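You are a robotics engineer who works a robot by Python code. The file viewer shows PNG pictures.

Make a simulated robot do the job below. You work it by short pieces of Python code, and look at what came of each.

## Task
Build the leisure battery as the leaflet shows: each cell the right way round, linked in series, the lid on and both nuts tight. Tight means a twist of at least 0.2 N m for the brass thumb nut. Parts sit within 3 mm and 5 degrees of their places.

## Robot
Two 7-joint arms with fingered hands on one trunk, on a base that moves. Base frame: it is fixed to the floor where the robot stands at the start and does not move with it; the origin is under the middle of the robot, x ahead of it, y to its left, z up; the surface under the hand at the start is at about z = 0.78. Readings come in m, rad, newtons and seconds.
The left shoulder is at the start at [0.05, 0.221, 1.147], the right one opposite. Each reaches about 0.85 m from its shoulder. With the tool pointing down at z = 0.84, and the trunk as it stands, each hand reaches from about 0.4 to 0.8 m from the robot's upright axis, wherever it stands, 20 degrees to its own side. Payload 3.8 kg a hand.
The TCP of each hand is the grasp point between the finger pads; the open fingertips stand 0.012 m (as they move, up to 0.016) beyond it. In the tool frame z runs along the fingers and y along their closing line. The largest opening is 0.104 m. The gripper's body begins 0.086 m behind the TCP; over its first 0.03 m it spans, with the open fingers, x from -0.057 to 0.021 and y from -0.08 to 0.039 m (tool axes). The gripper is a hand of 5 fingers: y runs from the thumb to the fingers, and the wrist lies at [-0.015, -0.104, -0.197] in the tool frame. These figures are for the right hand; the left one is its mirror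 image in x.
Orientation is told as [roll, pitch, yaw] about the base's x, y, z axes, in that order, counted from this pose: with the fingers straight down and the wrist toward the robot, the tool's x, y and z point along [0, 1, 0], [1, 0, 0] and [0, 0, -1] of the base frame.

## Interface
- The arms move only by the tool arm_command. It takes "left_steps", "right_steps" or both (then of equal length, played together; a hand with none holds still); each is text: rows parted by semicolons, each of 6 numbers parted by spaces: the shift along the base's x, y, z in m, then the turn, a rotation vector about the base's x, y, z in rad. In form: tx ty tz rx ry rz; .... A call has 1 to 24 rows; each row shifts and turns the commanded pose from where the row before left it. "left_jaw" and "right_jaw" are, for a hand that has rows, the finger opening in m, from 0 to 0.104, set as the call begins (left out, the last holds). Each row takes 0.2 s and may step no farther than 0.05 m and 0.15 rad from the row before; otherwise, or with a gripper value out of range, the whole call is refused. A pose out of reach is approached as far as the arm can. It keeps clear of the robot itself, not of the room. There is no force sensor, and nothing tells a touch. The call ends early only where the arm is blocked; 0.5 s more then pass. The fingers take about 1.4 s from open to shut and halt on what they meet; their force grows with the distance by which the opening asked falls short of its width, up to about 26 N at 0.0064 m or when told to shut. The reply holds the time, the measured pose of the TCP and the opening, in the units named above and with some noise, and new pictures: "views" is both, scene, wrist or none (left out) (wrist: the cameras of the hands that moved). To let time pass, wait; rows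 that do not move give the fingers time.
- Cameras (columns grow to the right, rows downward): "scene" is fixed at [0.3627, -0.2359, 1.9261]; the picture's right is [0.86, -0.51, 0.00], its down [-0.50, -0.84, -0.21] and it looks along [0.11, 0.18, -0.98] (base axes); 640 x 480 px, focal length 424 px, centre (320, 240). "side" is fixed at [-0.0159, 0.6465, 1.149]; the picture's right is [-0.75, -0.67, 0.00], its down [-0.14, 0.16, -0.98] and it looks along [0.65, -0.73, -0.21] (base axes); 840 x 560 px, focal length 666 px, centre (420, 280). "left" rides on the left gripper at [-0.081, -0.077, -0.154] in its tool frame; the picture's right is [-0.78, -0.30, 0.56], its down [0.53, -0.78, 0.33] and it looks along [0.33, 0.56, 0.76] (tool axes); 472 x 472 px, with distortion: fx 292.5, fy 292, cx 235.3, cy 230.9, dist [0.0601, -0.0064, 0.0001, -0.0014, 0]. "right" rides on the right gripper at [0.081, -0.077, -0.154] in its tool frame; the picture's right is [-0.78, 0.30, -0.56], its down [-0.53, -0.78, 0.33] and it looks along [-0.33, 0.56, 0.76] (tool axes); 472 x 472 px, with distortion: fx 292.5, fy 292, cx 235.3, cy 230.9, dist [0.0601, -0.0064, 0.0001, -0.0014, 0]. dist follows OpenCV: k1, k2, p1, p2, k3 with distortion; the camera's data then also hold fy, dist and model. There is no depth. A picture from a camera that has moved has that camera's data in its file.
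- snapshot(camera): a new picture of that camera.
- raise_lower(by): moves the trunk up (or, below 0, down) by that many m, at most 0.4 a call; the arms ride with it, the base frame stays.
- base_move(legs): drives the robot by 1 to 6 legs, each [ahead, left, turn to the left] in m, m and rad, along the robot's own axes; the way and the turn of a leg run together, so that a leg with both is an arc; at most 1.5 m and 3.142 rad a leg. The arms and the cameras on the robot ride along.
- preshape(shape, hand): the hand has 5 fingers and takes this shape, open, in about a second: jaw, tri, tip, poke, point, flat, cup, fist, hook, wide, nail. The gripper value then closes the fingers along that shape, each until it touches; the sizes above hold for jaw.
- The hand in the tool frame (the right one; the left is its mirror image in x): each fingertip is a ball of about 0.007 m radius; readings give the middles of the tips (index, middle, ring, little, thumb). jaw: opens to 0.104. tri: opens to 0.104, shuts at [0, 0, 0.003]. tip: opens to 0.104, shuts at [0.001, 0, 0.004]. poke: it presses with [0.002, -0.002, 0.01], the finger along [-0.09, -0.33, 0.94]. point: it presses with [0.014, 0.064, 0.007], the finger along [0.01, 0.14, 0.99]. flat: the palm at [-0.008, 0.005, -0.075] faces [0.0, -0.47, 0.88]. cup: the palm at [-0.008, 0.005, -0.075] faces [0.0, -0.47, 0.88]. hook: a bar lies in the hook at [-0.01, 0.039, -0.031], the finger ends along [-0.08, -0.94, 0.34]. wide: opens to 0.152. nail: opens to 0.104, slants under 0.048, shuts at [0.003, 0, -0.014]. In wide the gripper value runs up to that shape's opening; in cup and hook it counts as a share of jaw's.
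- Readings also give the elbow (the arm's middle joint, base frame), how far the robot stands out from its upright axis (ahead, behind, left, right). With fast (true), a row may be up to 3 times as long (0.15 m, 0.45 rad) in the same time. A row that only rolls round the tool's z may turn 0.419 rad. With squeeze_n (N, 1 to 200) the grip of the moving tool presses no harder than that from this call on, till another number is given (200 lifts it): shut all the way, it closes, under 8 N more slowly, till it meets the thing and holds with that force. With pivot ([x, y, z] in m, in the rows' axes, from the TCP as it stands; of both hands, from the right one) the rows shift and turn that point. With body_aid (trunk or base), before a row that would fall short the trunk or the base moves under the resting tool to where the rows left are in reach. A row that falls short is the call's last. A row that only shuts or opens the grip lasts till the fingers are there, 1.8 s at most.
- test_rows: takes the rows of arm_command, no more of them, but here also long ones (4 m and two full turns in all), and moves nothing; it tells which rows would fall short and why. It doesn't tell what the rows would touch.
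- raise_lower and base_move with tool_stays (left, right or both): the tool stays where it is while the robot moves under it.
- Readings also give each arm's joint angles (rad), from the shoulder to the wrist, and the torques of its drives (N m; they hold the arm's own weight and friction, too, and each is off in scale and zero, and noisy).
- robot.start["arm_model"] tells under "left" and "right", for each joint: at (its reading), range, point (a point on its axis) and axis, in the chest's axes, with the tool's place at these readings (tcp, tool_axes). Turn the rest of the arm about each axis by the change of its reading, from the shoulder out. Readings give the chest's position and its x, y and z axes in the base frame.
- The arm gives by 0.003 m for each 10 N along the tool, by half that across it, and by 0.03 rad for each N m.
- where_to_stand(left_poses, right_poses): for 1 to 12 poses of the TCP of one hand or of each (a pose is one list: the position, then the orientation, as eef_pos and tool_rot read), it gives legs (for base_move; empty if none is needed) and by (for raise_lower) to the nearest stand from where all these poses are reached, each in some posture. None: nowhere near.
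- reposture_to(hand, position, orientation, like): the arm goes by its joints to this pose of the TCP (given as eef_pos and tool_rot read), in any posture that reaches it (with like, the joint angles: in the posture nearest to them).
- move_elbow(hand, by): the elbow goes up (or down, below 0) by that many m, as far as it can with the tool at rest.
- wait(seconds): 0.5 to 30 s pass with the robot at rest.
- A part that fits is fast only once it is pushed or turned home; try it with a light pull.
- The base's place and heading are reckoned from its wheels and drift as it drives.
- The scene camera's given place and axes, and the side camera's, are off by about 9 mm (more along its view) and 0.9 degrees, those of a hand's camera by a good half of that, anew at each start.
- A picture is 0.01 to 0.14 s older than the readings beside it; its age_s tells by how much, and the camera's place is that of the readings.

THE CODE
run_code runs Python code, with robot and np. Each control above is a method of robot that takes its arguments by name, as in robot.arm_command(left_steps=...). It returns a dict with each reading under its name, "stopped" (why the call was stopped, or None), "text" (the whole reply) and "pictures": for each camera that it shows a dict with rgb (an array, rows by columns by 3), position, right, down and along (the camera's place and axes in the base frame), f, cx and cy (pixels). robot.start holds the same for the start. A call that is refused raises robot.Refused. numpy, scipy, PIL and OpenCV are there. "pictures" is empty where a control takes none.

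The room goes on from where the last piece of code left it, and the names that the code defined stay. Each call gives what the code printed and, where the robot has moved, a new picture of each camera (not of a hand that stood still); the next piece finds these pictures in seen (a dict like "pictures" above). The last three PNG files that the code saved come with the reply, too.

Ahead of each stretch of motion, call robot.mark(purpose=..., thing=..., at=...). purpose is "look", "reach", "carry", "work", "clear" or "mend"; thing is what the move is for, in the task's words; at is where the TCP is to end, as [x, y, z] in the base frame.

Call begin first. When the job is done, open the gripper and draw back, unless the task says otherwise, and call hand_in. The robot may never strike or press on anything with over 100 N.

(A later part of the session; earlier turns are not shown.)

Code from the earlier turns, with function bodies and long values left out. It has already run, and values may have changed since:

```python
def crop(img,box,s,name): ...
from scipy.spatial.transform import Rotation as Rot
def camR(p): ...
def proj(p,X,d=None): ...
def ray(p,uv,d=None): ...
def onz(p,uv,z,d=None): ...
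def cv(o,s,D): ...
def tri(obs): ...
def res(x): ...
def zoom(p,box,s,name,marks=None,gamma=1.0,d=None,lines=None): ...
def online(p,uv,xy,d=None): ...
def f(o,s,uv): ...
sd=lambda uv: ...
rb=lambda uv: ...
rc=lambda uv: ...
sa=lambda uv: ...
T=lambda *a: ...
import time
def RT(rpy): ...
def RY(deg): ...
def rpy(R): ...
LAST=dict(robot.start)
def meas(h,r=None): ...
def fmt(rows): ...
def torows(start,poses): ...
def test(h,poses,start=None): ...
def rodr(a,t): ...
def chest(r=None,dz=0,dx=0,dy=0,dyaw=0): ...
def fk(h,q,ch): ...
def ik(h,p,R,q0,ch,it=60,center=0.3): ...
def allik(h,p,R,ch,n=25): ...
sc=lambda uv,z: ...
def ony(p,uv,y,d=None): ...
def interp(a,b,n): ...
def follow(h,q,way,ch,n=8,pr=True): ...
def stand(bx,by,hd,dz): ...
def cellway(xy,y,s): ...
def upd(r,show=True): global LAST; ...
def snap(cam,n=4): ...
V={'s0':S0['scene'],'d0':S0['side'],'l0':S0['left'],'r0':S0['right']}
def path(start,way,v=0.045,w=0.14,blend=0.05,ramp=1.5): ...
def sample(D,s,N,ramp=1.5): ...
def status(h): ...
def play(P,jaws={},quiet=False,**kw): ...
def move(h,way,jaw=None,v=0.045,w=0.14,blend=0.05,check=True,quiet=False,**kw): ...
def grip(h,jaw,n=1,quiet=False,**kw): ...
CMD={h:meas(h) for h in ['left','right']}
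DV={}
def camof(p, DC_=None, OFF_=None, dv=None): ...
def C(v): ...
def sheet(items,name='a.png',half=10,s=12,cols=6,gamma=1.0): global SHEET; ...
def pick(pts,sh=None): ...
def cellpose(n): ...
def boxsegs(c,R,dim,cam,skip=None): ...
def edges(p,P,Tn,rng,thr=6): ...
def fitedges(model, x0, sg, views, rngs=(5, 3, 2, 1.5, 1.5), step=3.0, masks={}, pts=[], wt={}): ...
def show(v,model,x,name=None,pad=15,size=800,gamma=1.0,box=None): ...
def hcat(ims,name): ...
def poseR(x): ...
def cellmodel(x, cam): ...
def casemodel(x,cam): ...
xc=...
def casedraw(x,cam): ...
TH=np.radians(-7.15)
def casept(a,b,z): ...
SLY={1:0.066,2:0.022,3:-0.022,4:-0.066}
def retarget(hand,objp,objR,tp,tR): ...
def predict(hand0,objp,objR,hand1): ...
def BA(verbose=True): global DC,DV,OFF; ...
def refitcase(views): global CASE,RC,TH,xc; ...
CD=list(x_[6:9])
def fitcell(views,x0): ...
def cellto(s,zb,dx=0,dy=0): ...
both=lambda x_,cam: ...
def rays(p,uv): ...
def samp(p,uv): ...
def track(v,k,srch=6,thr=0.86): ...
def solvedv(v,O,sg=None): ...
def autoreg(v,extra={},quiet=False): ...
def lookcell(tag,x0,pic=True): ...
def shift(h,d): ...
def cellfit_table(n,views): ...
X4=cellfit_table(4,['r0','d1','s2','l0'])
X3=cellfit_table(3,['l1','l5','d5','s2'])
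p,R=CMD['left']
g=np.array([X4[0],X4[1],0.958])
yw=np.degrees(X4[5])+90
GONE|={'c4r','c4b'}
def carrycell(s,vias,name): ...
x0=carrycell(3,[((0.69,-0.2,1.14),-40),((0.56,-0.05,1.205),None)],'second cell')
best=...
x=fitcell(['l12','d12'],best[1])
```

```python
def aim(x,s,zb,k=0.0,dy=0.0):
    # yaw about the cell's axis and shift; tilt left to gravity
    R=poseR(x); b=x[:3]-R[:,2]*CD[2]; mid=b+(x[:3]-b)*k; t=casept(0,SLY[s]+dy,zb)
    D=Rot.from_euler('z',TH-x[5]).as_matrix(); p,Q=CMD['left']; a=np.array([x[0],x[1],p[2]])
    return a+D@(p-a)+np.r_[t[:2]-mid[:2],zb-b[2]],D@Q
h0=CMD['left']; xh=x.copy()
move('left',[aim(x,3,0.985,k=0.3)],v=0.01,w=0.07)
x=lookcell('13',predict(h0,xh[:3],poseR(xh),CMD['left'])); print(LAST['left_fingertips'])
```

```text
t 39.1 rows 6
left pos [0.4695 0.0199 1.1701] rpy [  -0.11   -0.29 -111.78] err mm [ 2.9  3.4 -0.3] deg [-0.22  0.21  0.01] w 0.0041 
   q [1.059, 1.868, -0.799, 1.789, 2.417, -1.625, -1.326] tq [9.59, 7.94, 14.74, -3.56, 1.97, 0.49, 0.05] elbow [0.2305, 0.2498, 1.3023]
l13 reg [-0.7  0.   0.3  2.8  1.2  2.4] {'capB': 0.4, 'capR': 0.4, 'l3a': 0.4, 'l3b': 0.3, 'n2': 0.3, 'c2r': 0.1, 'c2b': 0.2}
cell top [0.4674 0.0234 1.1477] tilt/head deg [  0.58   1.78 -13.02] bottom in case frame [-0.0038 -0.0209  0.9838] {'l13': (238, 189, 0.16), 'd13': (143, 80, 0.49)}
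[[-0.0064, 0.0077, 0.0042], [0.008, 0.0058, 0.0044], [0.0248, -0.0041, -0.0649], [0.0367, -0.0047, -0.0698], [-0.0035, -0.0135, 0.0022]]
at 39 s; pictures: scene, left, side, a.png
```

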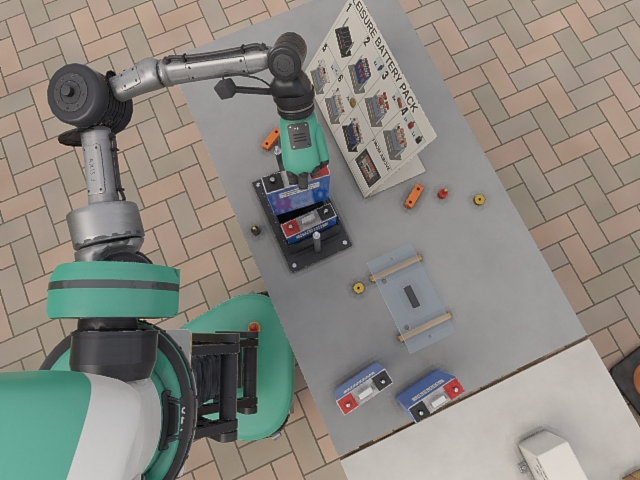

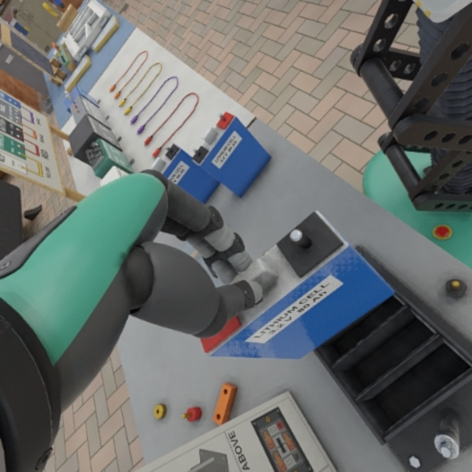

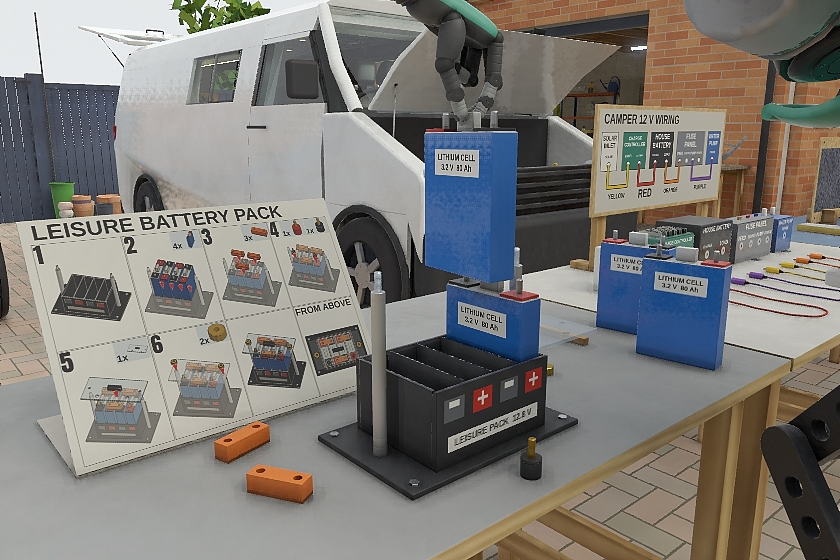

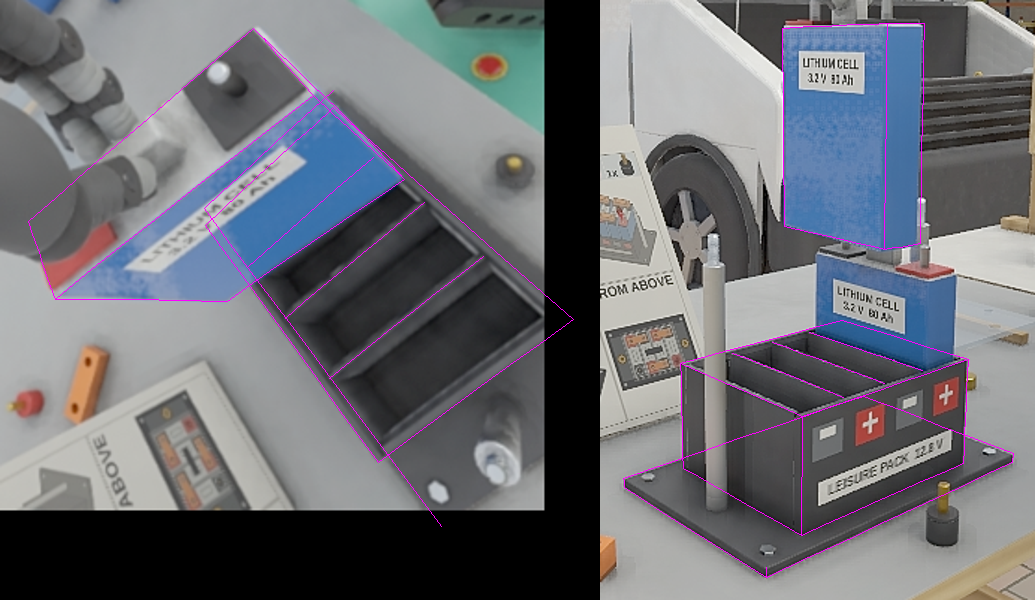

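```python
x=lookcell('14',x,pic=False); tp,tR=meas('left'); print(tR.T@(x[:3]-tp))
hcat([zoom(V['d14'],(435,75,515,145),9,None,gamma=0.7),zoom(V['l14'],(190,200,310,330),6,None,gamma=0.7)],'b.png')
```

```text
l14 reg [-0.7  0.   0.3  2.8  1.2  2.4] {'capB': 0.4, 'capR': 0.4, 'l3a': 0.4, 'l3b': 0.3, 'n2': 0.3, 'c2r': 0.1, 'c2b': 0.2}
cell top [0.4676 0.0227 1.1478] tilt/head deg [  1.24   1.74 -14.4 ] bottom in case frame [-0.0031 -0.0195  0.9839] {'l14': (220, 119, 0.55), 'd14': (188, 150, 0.23)}
[-0.0027 -0.0021  0.0223]
at 39 s; pictures: b.png
```

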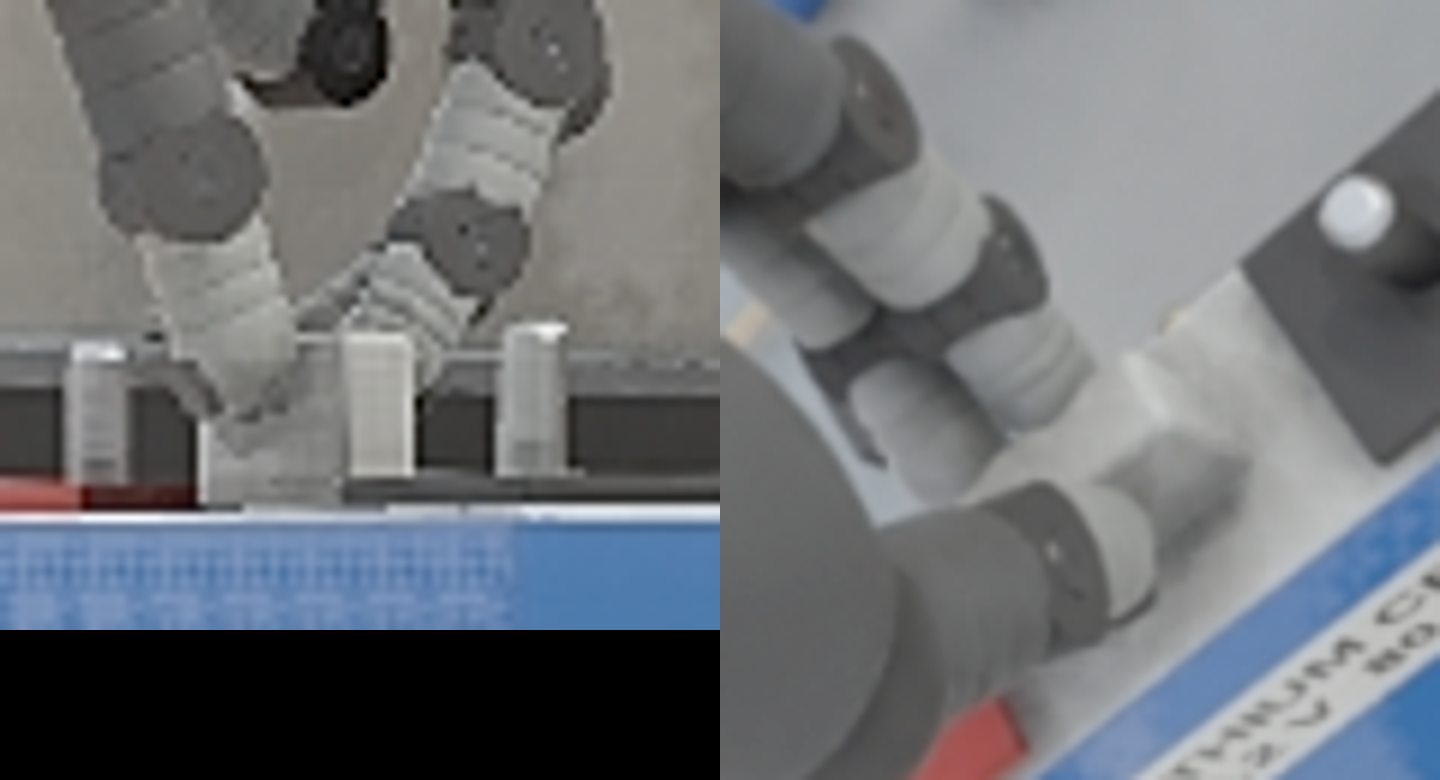

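```python
def fitcell_wide(views,x0,hs=(-12,-6,0,6,12)):
    best=None
    for d in hs:
        xx=np.array(x0,float); xx[5]+=np.radians(d)
        xx,inf=fitedges(cellmodel,xx,[.005]*3+[.04,.04,.08],views,rngs=(8,5,3,2,1.5)); sc_=sum(v[1] for v in inf['n'].values())
        if best is None or sc_>best[0]: best=(sc_,xx)
    return fitcell(views,best[1])
def lookcell(tag,x0,pic=True,hs=(-8,0,8)):
    V['l'+tag]=snap('left',2); V['d'+tag]=snap('side',2); autoreg('l'+tag,quiet=True)
    x=fitcell_wide(['l'+tag,'d'+tag],x0,hs); tp,tR=meas('left')
    print('  in hand',tR.T@(x[:3]-tp),'twist %.1f'%np.degrees(x[5]-rpy(tR)[2]-np.pi/2),'w',LAST['left_width'],'t',LAST['time'])
    both=lambda x_,cam: cellmodel(x_,cam)+casedraw(xc,cam)
    if pic: hcat([show(v+tag,both,x,size=600,gamma=0.7) for v in 'ld'],'a.png')
    return x
for i in range(2):
    upd(robot.wait(seconds=0.5),False); x=lookcell('14',x,pic=i==1)
```

```text
cell top [0.4661 0.0244 1.1455] tilt/head deg [  1.21   0.35 -24.  ] bottom in case frame [-0.0003 -0.0186  0.9816] {'l14': (240, 201, 0.19), 'd14': (185, 129, 0.35)}
  in hand [-0.0051 -0.0029  0.0246] twist -2.2 w 0.0037 t 39.6
cell top [0.4683 0.021  1.1339] tilt/head deg [  3.18   0.38 -10.17] bottom in case frame [ 0.0017 -0.0162  0.9702] {'l14': (87, 67, 0.32), 'd14': (75, 49, 0.34)}
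  in hand [-0.0012 -0.0021  0.0374] twist 11.5 w 0.0002 t 40.1
at 40 s; pictures: scene, left, side, a.png
```

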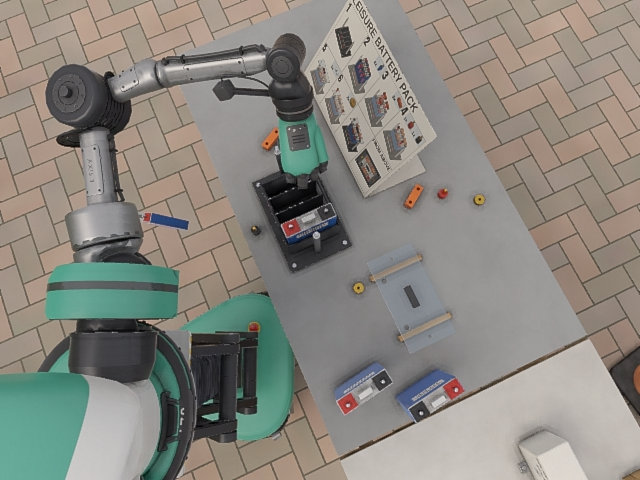

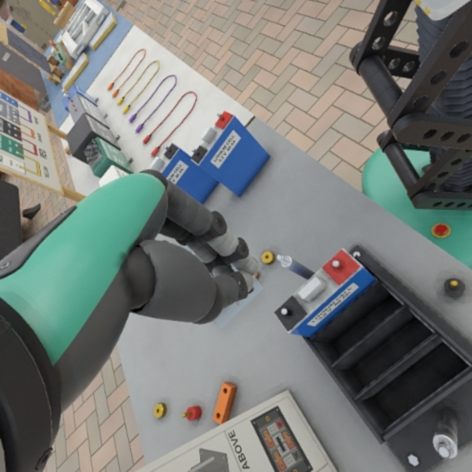

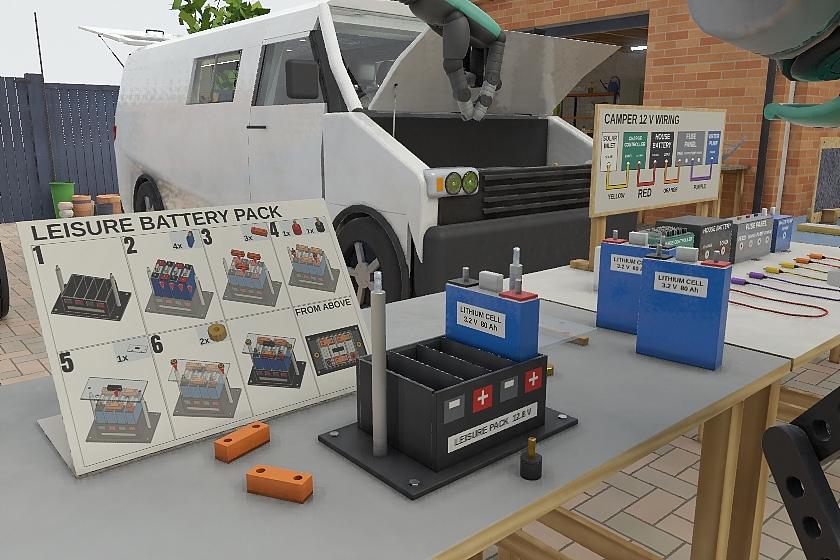

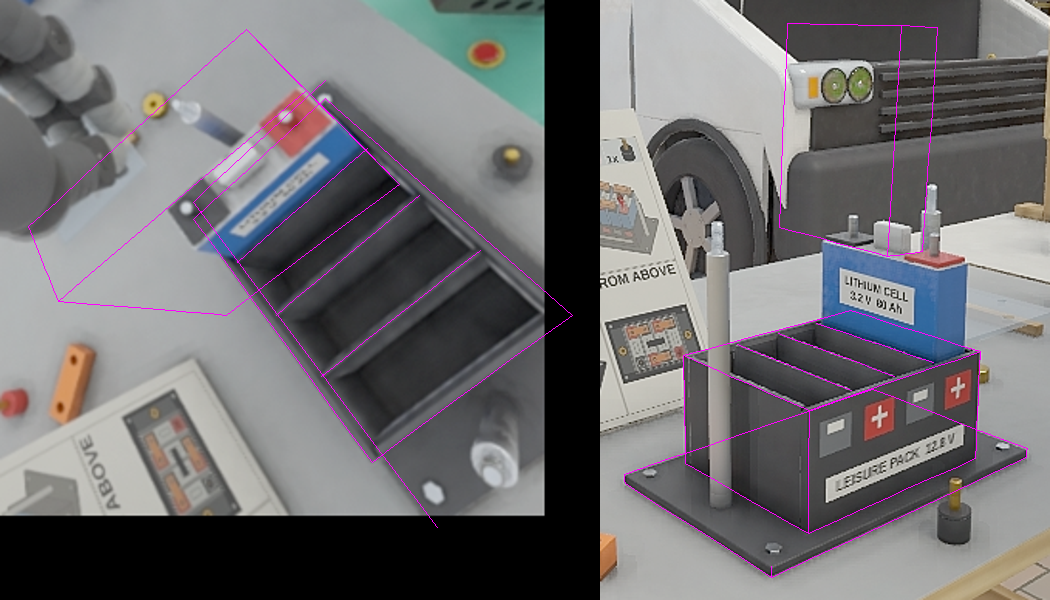

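```python
upd(robot.wait(seconds=1.0))
V['s15']=snap('scene',8); V['d15']=snap('side')
zoom(V['s15'],(120,195,200,245),14,'a.png')
for z in [0.0,0.036,0.13]: print(z,onz(C('s15'),(150,217),z),onz(C('s15'),(188,225),z))
for z in [0.02,0.06,0.1,0.13,0.2]:
    print(z,robot.where_to_stand(left_poses=[[0.0,0.45,z,0,0,0.5]])['text'].replace('\n',' '))
```

```text
t 42.5 stopped: None
0.0 [-0.0719  0.6035  0.    ] [0.0623 0.4752 0.    ]
0.036 [-0.0637  0.5877  0.036 ] [0.0679 0.4618 0.036 ]
0.13 [-0.0424  0.5466  0.13  ] [0.0827 0.4269 0.13  ]
0.02 legs: None by: None
0.06 legs: None by: None
0.1 legs: None by: None
0.13 legs: [[-0.525, 0.225, 0.0]] by: -0.3
0.2 legs: [[-0.45, 0.225, 0.0]] by: -0.3
at 43 s; pictures: scene, side, a.png
```

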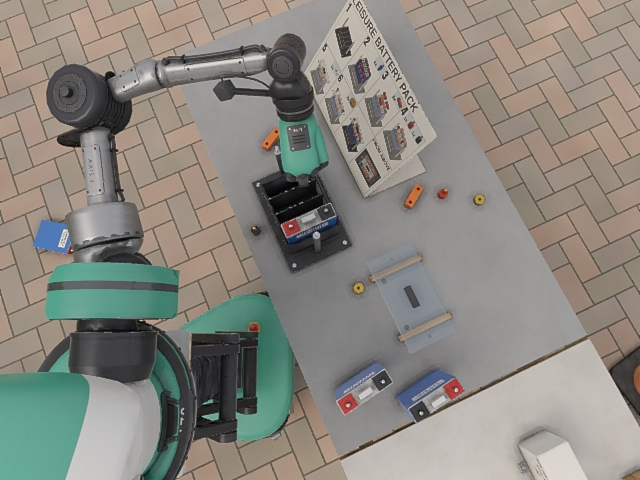

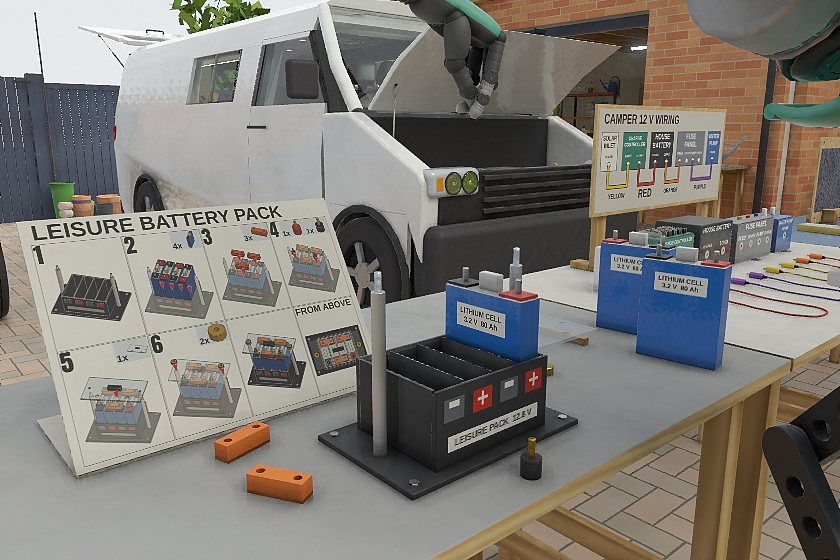

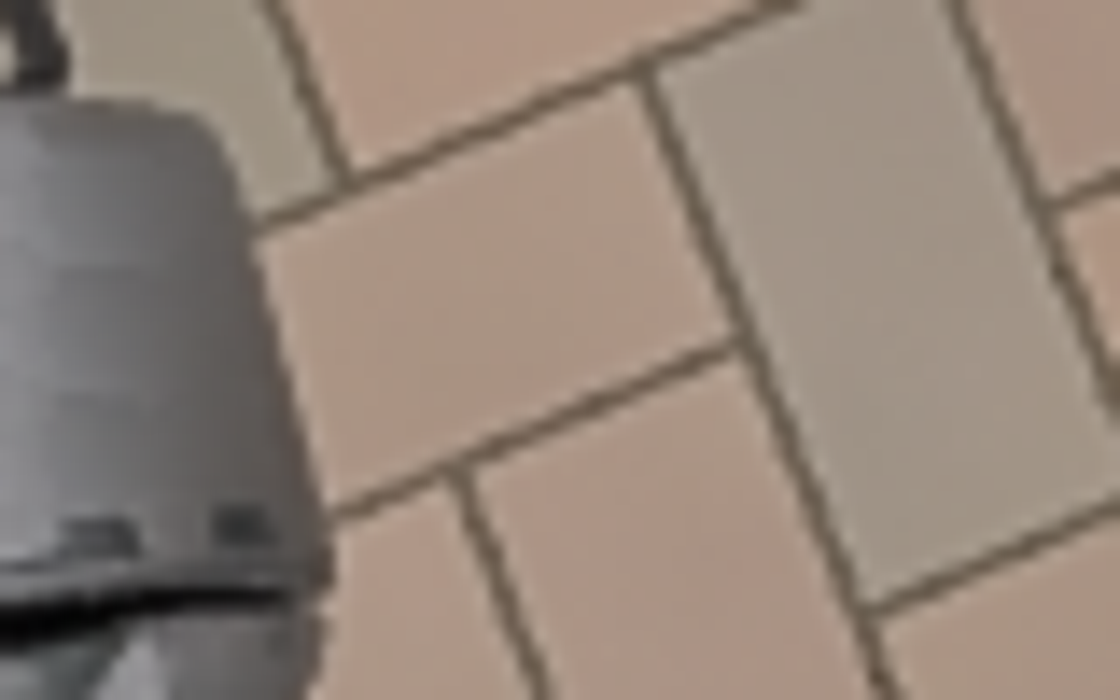

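```python
zoom(V['s15'],(20,205,90,270),14,'a.png')
for uv in [(41,220),(34,248),(66,253),(71,226)]: print(onz(C('s15'),uv,0.036))
t=time.time()
for pitch in [0,0.25,0.48,0.7]:
    for z in [0.12,0.10,0.08,0.06,0.04]:
        a=robot.where_to_stand(left_poses=[[-0.47,0.77,z,0,pitch,0.0]]); print(pitch,z,a['text'].replace('\n',' '))
        if a['legs'] is None: break
print(time.time()-t)
```

```text
[-0.4999  0.8406  0.036 ]
[-0.5817  0.7368  0.036 ]
[-0.4668  0.6387  0.036 ]
[-0.3936  0.7415  0.036 ]
0 0.12 legs: [[-1.05, 0.225, 0.0], [0.0, 0.0, 0.262]] by: -0.3
0 0.1 legs: None by: None
0.25 0.12 legs: [[-1.05, 0.225, 0.0]] by: -0.3
0.25 0.1 legs: None by: None
0.48 0.12 legs: [[-1.05, 0.225, 0.0]] by: -0.3
0.48 0.1 legs: [[-1.2, 0.45, 0.0], [0.0, 0.0, -0.262]] by: -0.3
0.48 0.08 legs: None by: None
0.7 0.12 legs: [[-0.6, 0.3, 0.0], [0.0, 0.0, 1.047]] by: -0.3
0.7 0.1 legs: None by: None
2.100008010864258
at 43 s; pictures: scene, side, a.png
```

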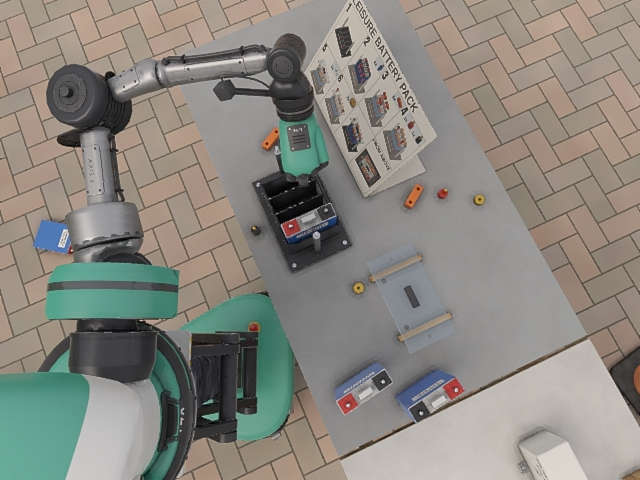

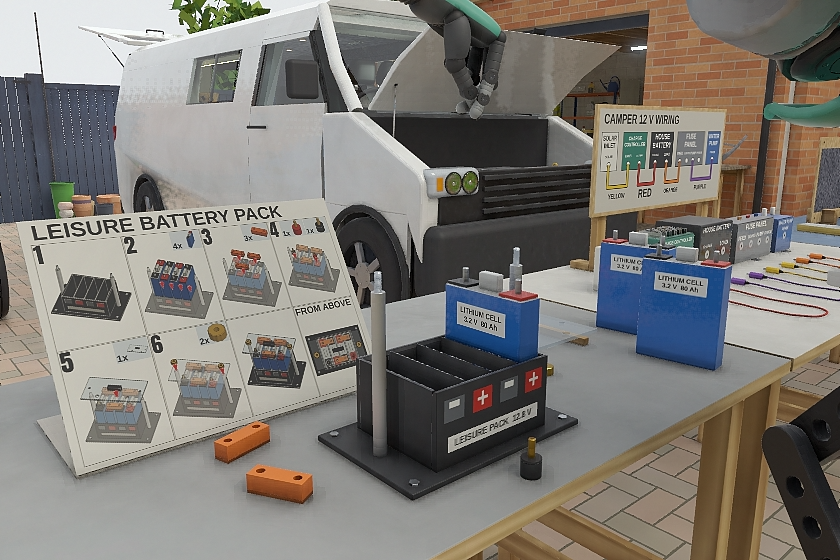

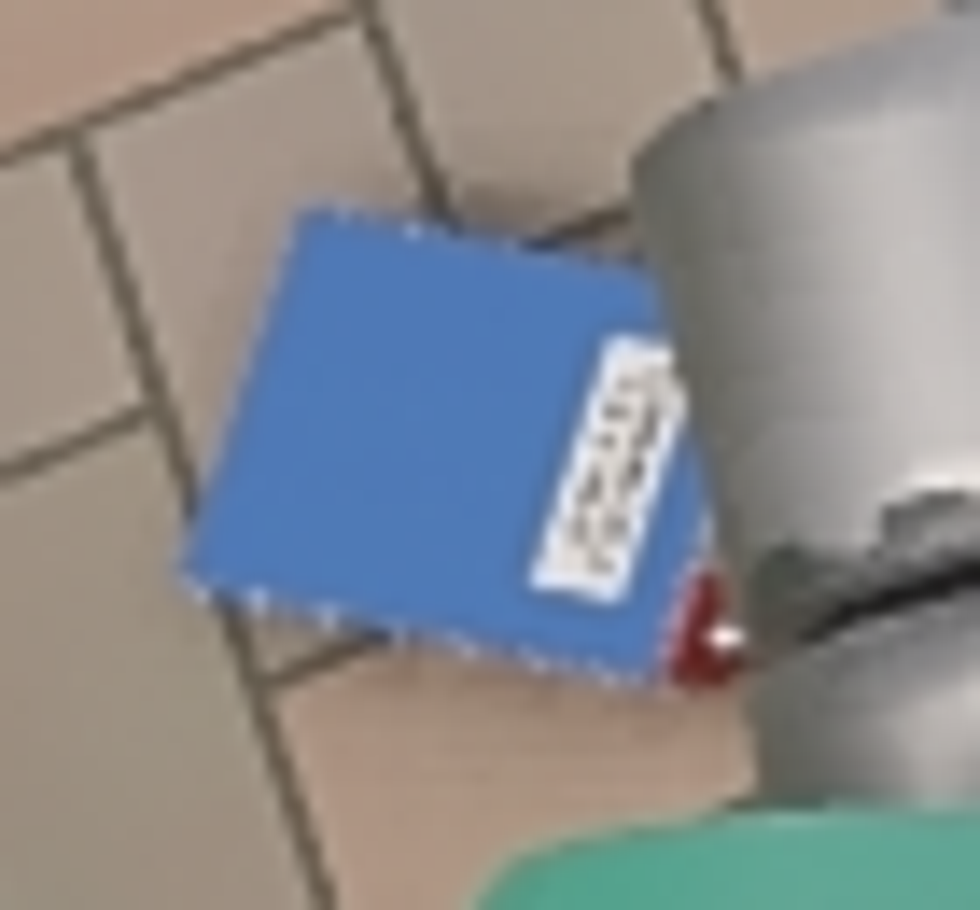

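```python
print(LAST['trunk travel left (down, up)'],LAST['chest position'],LAST['robot x, y, heading'])
def rel(a,P):
    x,y,h=LAST['robot x, y, heading']
    for l in a['legs']:
        x+=l[0]*np.cos(h)-l[1]*np.sin(h); y+=l[0]*np.sin(h)+l[1]*np.cos(h); h+=l[2]
    d=np.array(P[:2])-[x,y]; return np.array([d[0]*np.cos(h)+d[1]*np.sin(h),-d[0]*np.sin(h)+d[1]*np.cos(h)]),h
rs=np.random.RandomState(1); t=time.time()
for i in range(10):
    P=np.array([-0.47,0.77])+rs.uniform(-.05,.05,2); lo,hi=0.06,0.11; best=None
    for k in range(5):
        z=(lo+hi)/2; a=robot.where_to_stand(left_poses=[[P[0],P[1],z,0,0.48,0.0]])
        if a['legs'] is None: lo=z
        else: hi=z; best=a
    print(round(hi,4),best and (rel(best,P),best['by']))
print(time.time()-t)
```

```text
[-0.324, 0.132] [-0.0251, -0.1841, 1.2512] [-0.0115, -0.1916, -0.542]
0.0944 ((array([0.2434, 0.2225]), -0.804), -0.3)
0.0944 ((array([0.2069, 0.2753]), -0.28), -0.3)
0.0959 ((array([0.1519, 0.3091]), -0.542), -0.3)
0.0975 ((array([0.2236, 0.2846]), -0.28), -0.3)
0.0959 ((array([0.255 , 0.2084]), -0.804), -0.3)
0.0959 ((array([0.2461, 0.2202]), -0.804), -0.3)
0.0991 ((array([0.2663, 0.2294]), -0.542), -0.3)
0.0975 ((array([0.2524, 0.2196]), -0.28), -0.3)
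0.0959 ((array([0.255 , 0.2113]), -0.804), -0.3)
0.0959 ((array([0.2233, 0.2692]), -0.28), -0.3)
12.007177591323853
at 43 s; pictures: scene, side
```

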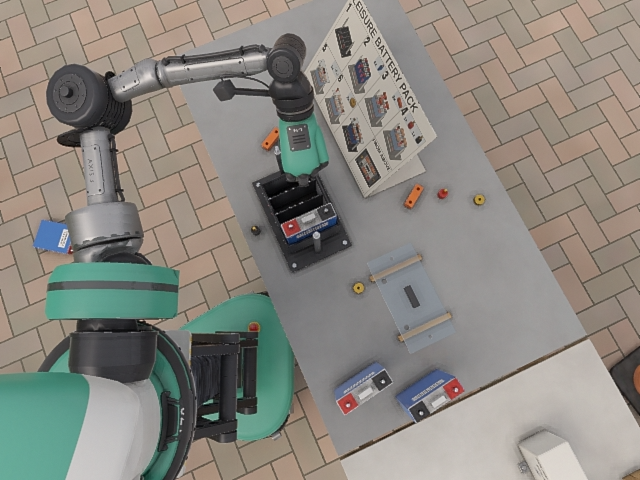

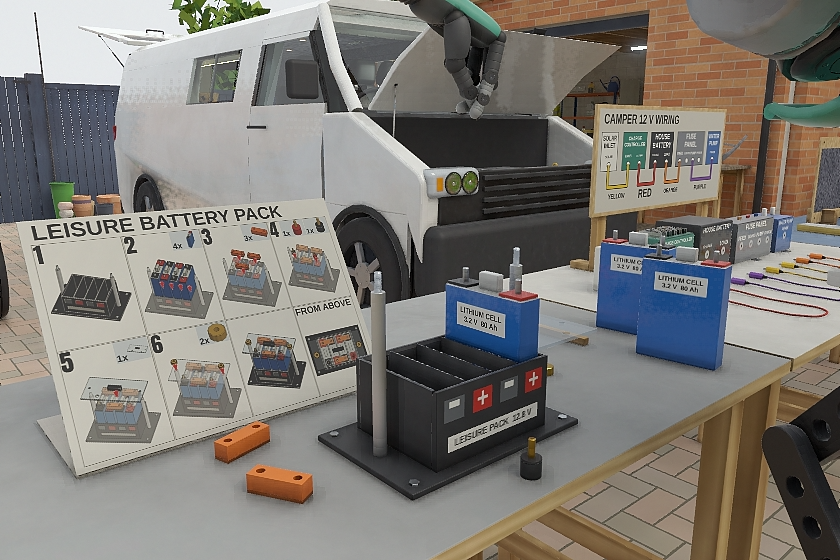

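```python
print(LAST['left_fingertips'])
def gopick(X,name,zc=0.956):
    hd=(np.degrees(X[5])+90)%180-90; R=RY(hd-90); g=np.array([X[0],X[1],zc])-R@[-0.0005,0.003,0]
    p,Q=CMD['left']; robot.mark(purpose='reach',thing=name,at=g.tolist())
    way=([((p[0],p[1],1.05),Q)] if p[2]<1.0 else [])+[((g[0],g[1],1.05),R),(g,R)]
    move('left',way,blend=0.035,jaw=0.04); print(LAST['left_fingertips'])
    V['lt']=snap('left',2); V['dt']=snap('side',2)
    x,inf=fitedges(cellmodel,X,[.004]*3+[.005,.005,.02],['lt'],rngs=(4,3,2,1.5)); tp,tR=meas('left'); print('cell in tool',tR.T@(x[:3]-tp),np.degrees(x[5]-X[5]),inf['n'])
gopick(X3,'second cell')
grip('left',0.0); print(LAST['left_fingertips'])
V['lt']=snap('left',2); zoom(V['lt'],(170,180,330,340),5,'a.png',gamma=0.8)
```

```text
[[-0.0102, 0.0, 0.0027], [0.0099, -0.006, -0.0018], [0.0258, -0.0052, -0.0659], [0.0373, -0.0064, -0.0709], [-0.0008, 0.0076, -0.0021]]
t 46.4 rows 16
left pos [ 0.4892 -0.5078  0.958 ] rpy [ -0.17  -0.23 -90.47] err mm [-0.5  0.6  2. ] deg [-0.23  0.17 -0.03] w 0.0392 
   q [1.197, 0.312, -1.152, 1.14, 1.312, -1.028, -0.368] tq [17.79, -0.47, 8.23, 2.15, -0.05, 0.89, -0.19] elbow [0.3837, -0.0972, 1.1464]
[[-0.0085, 0.0269, 0.0036], [0.0094, 0.0268, 0.004], [0.0247, -0.0073, -0.0549], [0.036, -0.0088, -0.0617], [0.0002, -0.0282, 0.0033]]
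cell in tool [-0.0001  0.0015  0.0109] -0.09408081830635996 {'lt': (204, 144, 0.28)}
t 48.2 rows 1
left pos [ 0.4911 -0.5062  0.9564] rpy [ -0.17  -0.23 -90.47] err mm [1.4 2.2 0.4] deg [-0.23  0.17 -0.03] w 0.0179 
   q [1.196, 0.316, -1.152, 1.141, 1.312, -1.028, -0.368] tq [17.49, -1.08, 8.06, 2.2, 0.13, 1.07, -0.14] elbow [0.3842, -0.0955, 1.1444]
[[-0.0097, 0.0172, 0.0034], [0.0091, 0.019, 0.0036], [0.0254, -0.0067, -0.0583], [0.037, -0.0079, -0.0641], [-0.0001, -0.007, 0.0017]]
at 48 s; pictures: scene, left, side, a.png
```

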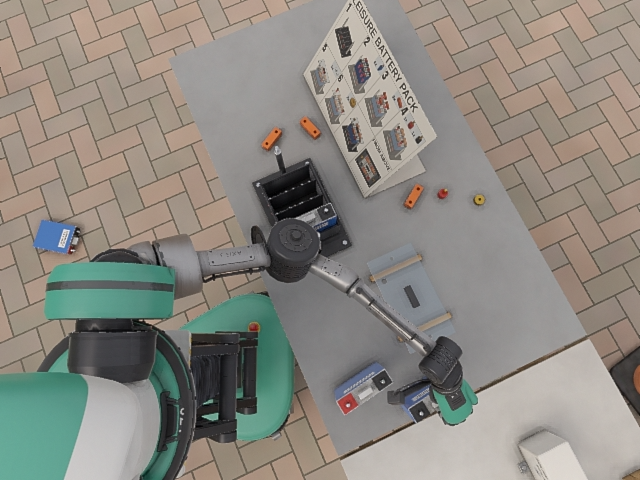

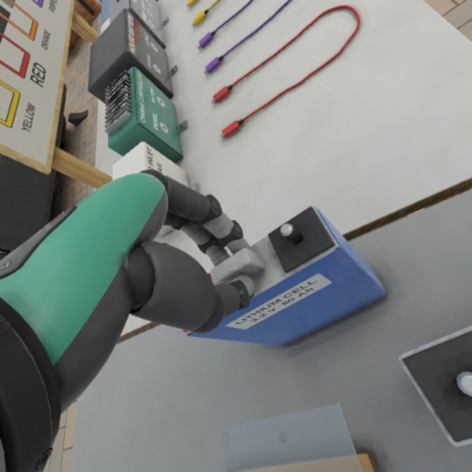

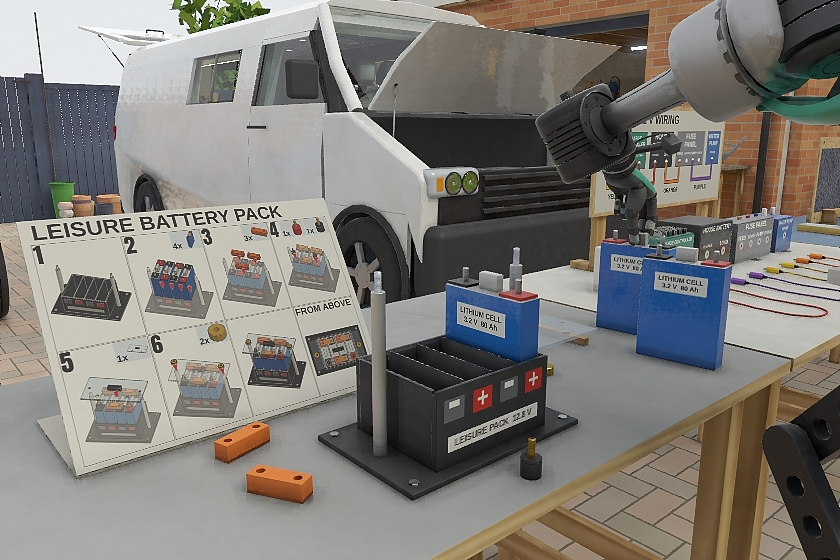

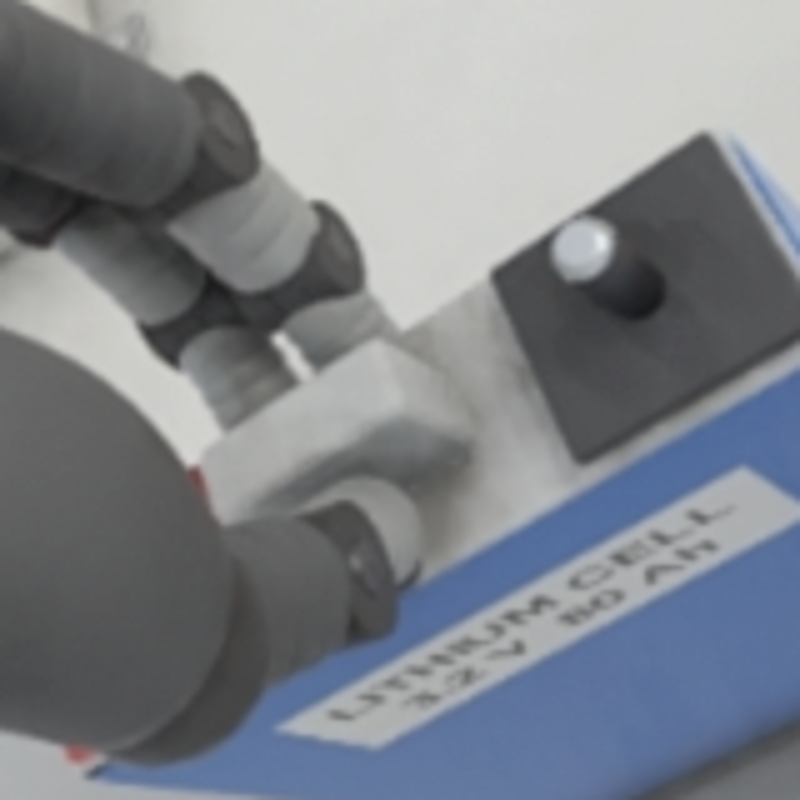

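```python
upd(robot.wait(seconds=0.5),False); print(LAST['left_width'],LAST['left_fingertips']); status('left')
V['lt']=snap('left',2); V['dt']=snap('side',4)
x,inf=fitedges(cellmodel,X3,[.004]*3+[.03,.03,.03],['lt','dt'],rngs=(4,3,2,1.5)); tp,tR=meas('left'); print(x,'cell in tool',tR.T@(x[:3]-tp),np.degrees(x[3:]),inf['n'])
hcat([zoom(V['lt'],(190,200,310,320),6,None,gamma=0.8),zoom(V['dt'],(610,205,670,265),12,None,gamma=0.8)],'a.png')
```

```text
0.0165 [[-0.0091, 0.0161, 0.0027], [0.0077, 0.0169, 0.0015], [0.024, -0.0069, -0.0599], [0.0362, -0.0067, -0.0659], [-0.001, -0.006, 0.0007]]
left pos [ 0.4912 -0.5064  0.9562] rpy [ -0.17  -0.23 -90.47] err mm [1.5 2.  0.2] deg [-0.23  0.17 -0.03] w 0.0165 
   q [1.196, 0.316, -1.15, 1.141, 1.312, -1.026, -0.368] tq [17.94, -1.71, 8.71, 2.15, 0.16, 1.08, -0.15] elbow [0.3821, -0.0948, 1.1445]
[ 0.4896 -0.5112  0.9445 -0.0059 -0.0123  3.1361] cell in tool [-0.0015  0.0048  0.0117] [ -0.3408  -0.7034 179.6848] {'lt': (204, 148, 0.33), 'dt': (112, 81, 0.36)}
at 49 s; pictures: scene, side, a.png
```

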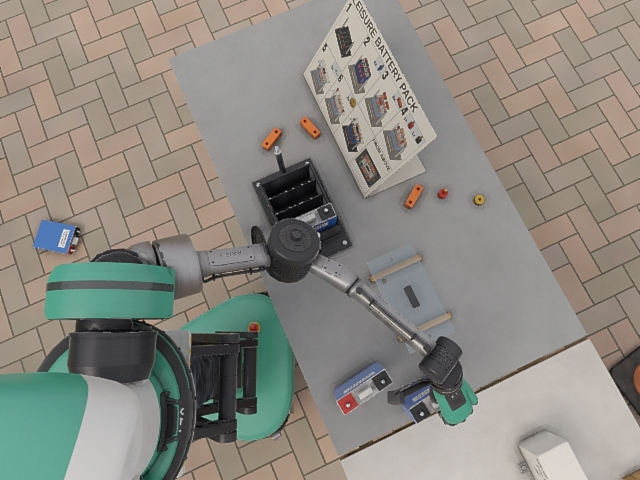

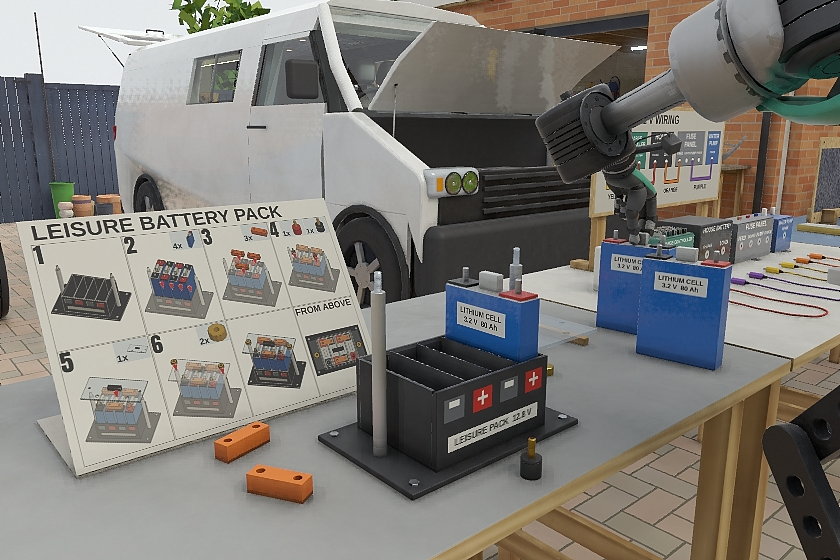

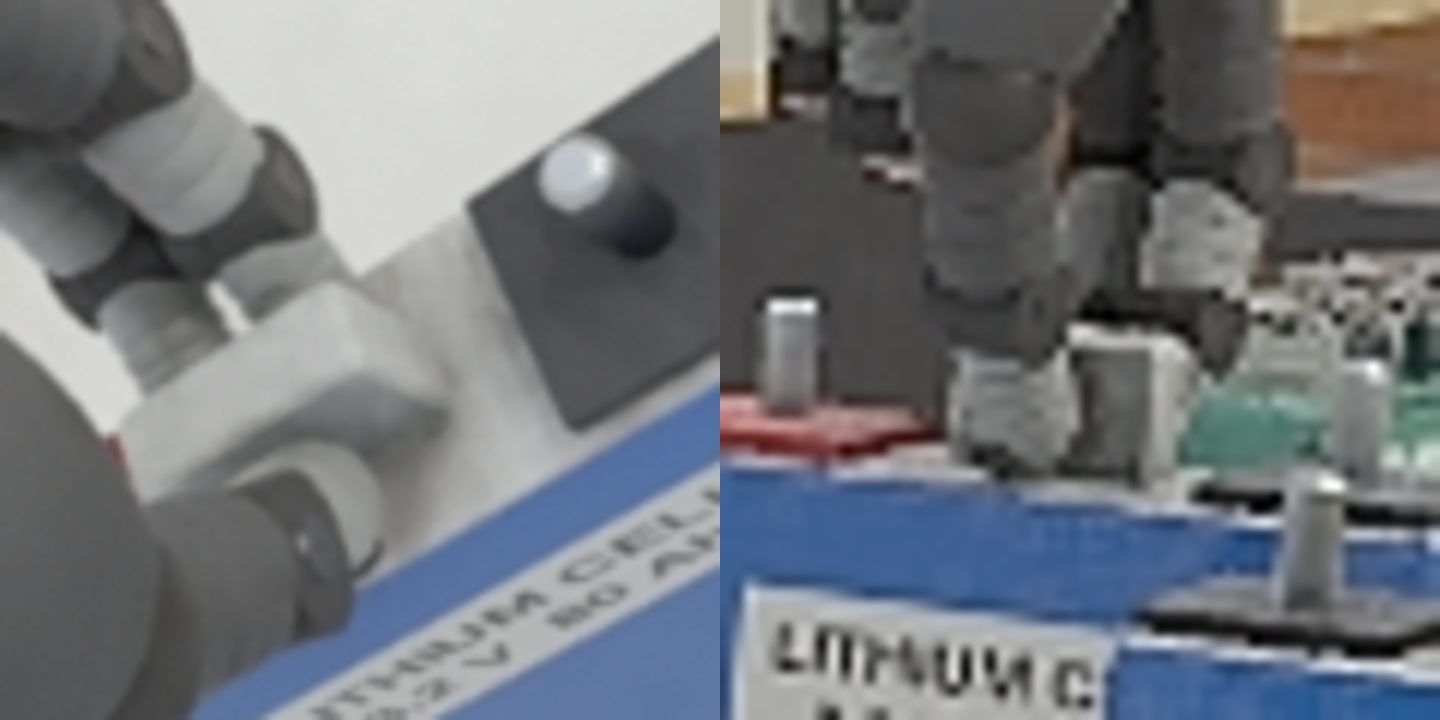

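```python
def inhand(x0,views=('lt','dt'),hs=(0,)):
    V['lt']=snap('left',2); V['dt']=snap('side',2); DV.pop('lt',None)
    best=None
    for d in hs:
        xx=np.array(x0,float); xx[5]+=np.radians(d)
        xx,inf=fitedges(cellmodel,xx,[.005]*3+[.04,.04,.08],list(views),rngs=(8,5,3,2,1.5)); sc_=sum(v[1] for v in inf['n'].values())
        if best is None or sc_>best[0]: best=(sc_,xx,inf)
    x=best[1]; tp,tR=meas('left')
    print('t',LAST['time'],'in hand',tR.T@(x[:3]-tp),'tilt',np.degrees(x[3:5]).round(1),'twist %.1f'%np.degrees(x[5]-rpy(tR)[2]-np.pi/2),'w',LAST['left_width'],best[2]['n'],[LAST['left_fingertips'][i] for i in(0,1,4)])
    return x
robot.mark(purpose='carry',thing='second cell',at=casept(0,SLY[3],0.968).tolist())
move('left',[shift('left',[0,0,0.02])],v=0.01,quiet=True)
def guess(z=0.014):
    tp,tR=meas('left'); return [*(tp+tR@[-0.001,0.002,z]),0,0,rpy(tR)[2]+np.pi/2-0.02]
x=inhand(guess())
for i in range(2):
    upd(robot.wait(seconds=0.6),False); x=inhand(x)
hcat([zoom(V['lt'],(190,200,310,320),6,None,gamma=0.8),zoom(V['dt'],(610,195,670,255),12,None,gamma=0.8)],'a.png')
```

```text
t 50.1 in hand [-0.0013  0.0025  0.016 ] tilt [1.6 0.3] twist -0.0 w 0.0109 {'lt': (158, 121, 0.32), 'dt': (92, 58, 0.4)} [[-0.008, 0.0112, 0.0019], [0.0093, 0.0099, 0.0001], [-0.0005, 0.0058, -0.0034]]
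t 51.0 in hand [-0.0017  0.0035  0.0146] tilt [1.8 0.3] twist 0.5 w 0.0 {'lt': (157, 116, 0.24), 'dt': (89, 50, 0.5)} [[-0.0085, 0.0043, 0.0047], [0.0092, 0.0048, 0.0044], [0.0005, -0.0041, 0.0032]]
t 52.1 in hand [-0.0012  0.0064  0.0194] tilt [2.  0.4] twist 0.4 w 0.0 {'lt': (151, 112, 0.25), 'dt': (95, 65, 0.35)} [[-0.0078, 0.0027, 0.004], [0.01, 0.0038, 0.003], [0.0014, 0.0016, 0.0016]]
at 52 s; pictures: scene, left, side, a.png
```

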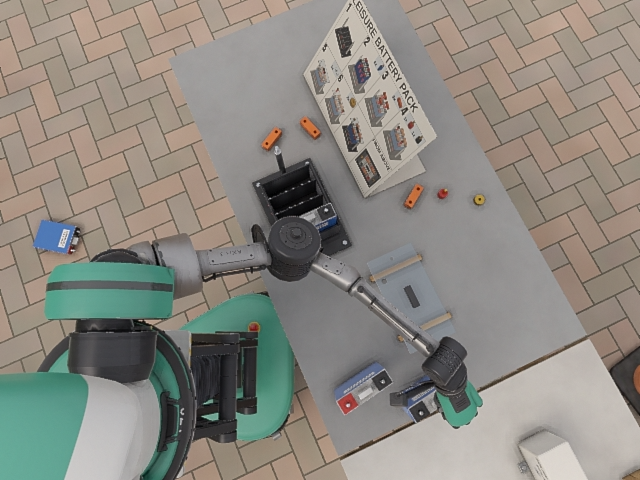

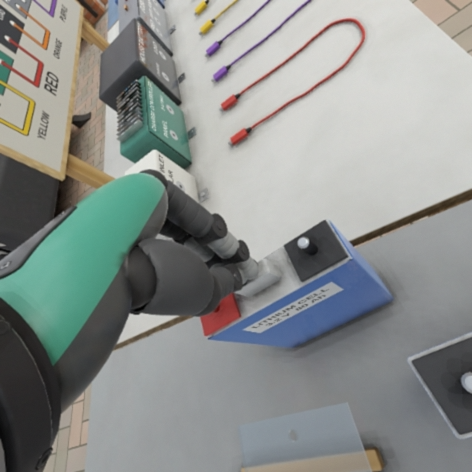

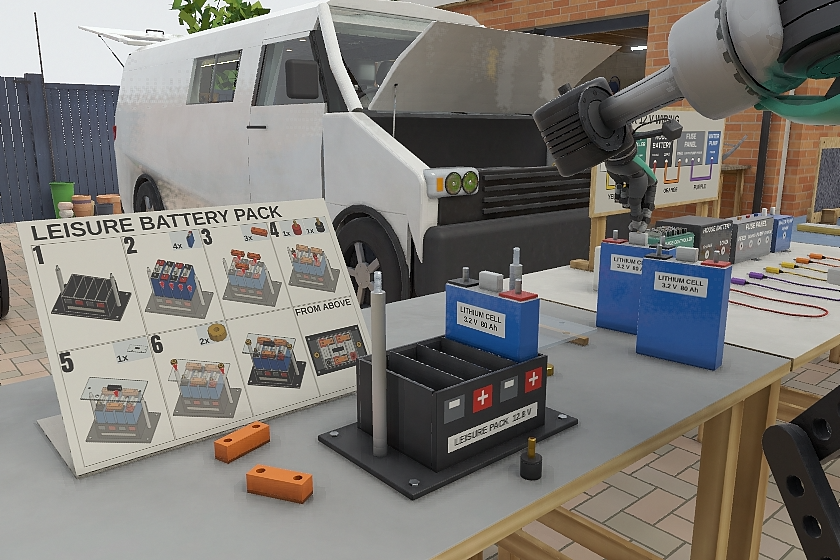

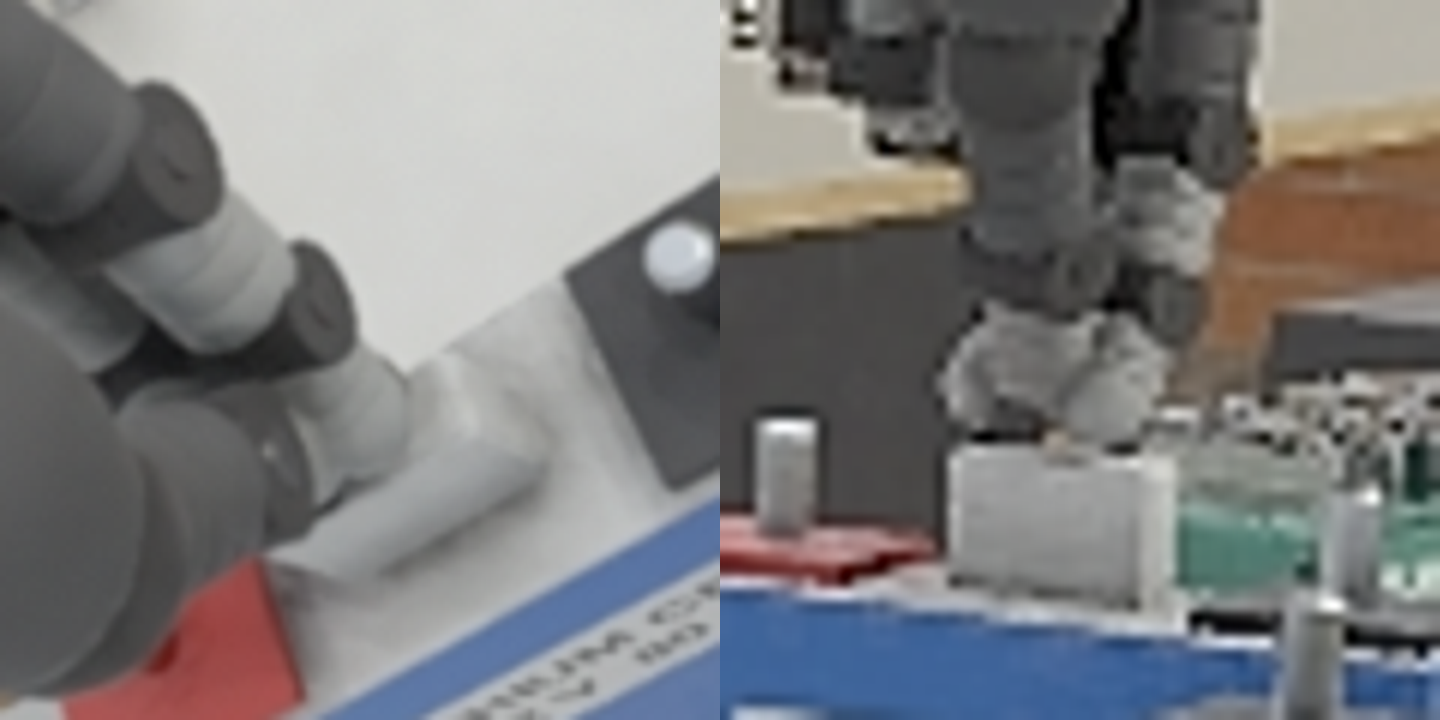

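```python
autoreg('lt')
X3,inf=fitedges(cellmodel,X3,[.005]*3+[.001,.001,.05],['lt','dt'],rngs=(6,4,3,2,1.5)); print(X3,np.degrees(X3[5]),inf['n'])
hd=(np.degrees(X3[5])+90)%180-90; g=np.array([X3[0]-0.0008,X3[1]-0.001,0.930])
robot.mark(purpose='mend',thing='second cell',at=g.tolist())
grip('left',0.062,quiet=True)
move('left',[(g,hd-90)],v=0.025)
grip('left',0.0); print(LAST['left_fingertips'])
x=inhand(guess(-0.013))
hcat([zoom(V['lt'],(160,170,340,350),4,None,gamma=0.8),zoom(V['dt'],(595,205,675,285),9,None,gamma=0.8)],'a.png')
```

```text
no registration lt ['lh4']
[ 0.4905 -0.5105  0.9444  0.0023 -0.0114  3.1362] 179.69314418334667 {'lt': (212, 164, 0.18), 'dt': (114, 79, 0.39)}
t 54.5 rows 4
left pos [ 0.4909 -0.5103  0.9294] rpy [ -0.23  -0.11 -90.58] err mm [ 1.2  1.2 -0.6] deg [-0.11  0.23 -0.28] w 0.0629 
   q [1.159, 0.283, -1.147, 1.084, 1.297, -0.991, -0.41] tq [17.54, -0.54, 7.93, 2.24, -0.03, 0.88, -0.13] elbow [0.3751, -0.1011, 1.1303]
t 56.6 rows 1
left pos [ 0.4911 -0.5108  0.9296] rpy [ -0.23  -0.23 -90.47] err mm [ 1.4  0.7 -0.4] deg [-0.23  0.23 -0.16] w 0.026 
   q [1.159, 0.283, -1.147, 1.084, 1.297, -0.99, -0.41] tq [17.96, -0.49, 7.79, 1.62, -0.13, 0.38, -0.16] elbow [0.3751, -0.1011, 1.1303]
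[[-0.0092, 0.0214, 0.0042], [0.0091, 0.0215, 0.004], [0.0244, -0.0066, -0.0606], [0.0354, -0.0071, -0.0662], [0.0005, -0.0232, 0.0025]]
t 56.6 in hand [-0.0013 -0.0001 -0.0147] tilt [-0.1  0.7] twist 0.8 w 0.026 {'lt': (210, 140, 0.32), 'dt': (109, 81, 0.36)} [[-0.0092, 0.0214, 0.0042], [0.0091, 0.0215, 0.004], [0.0005, -0.0232, 0.0025]]
at 57 s; pictures: scene, left, side, a.png
```

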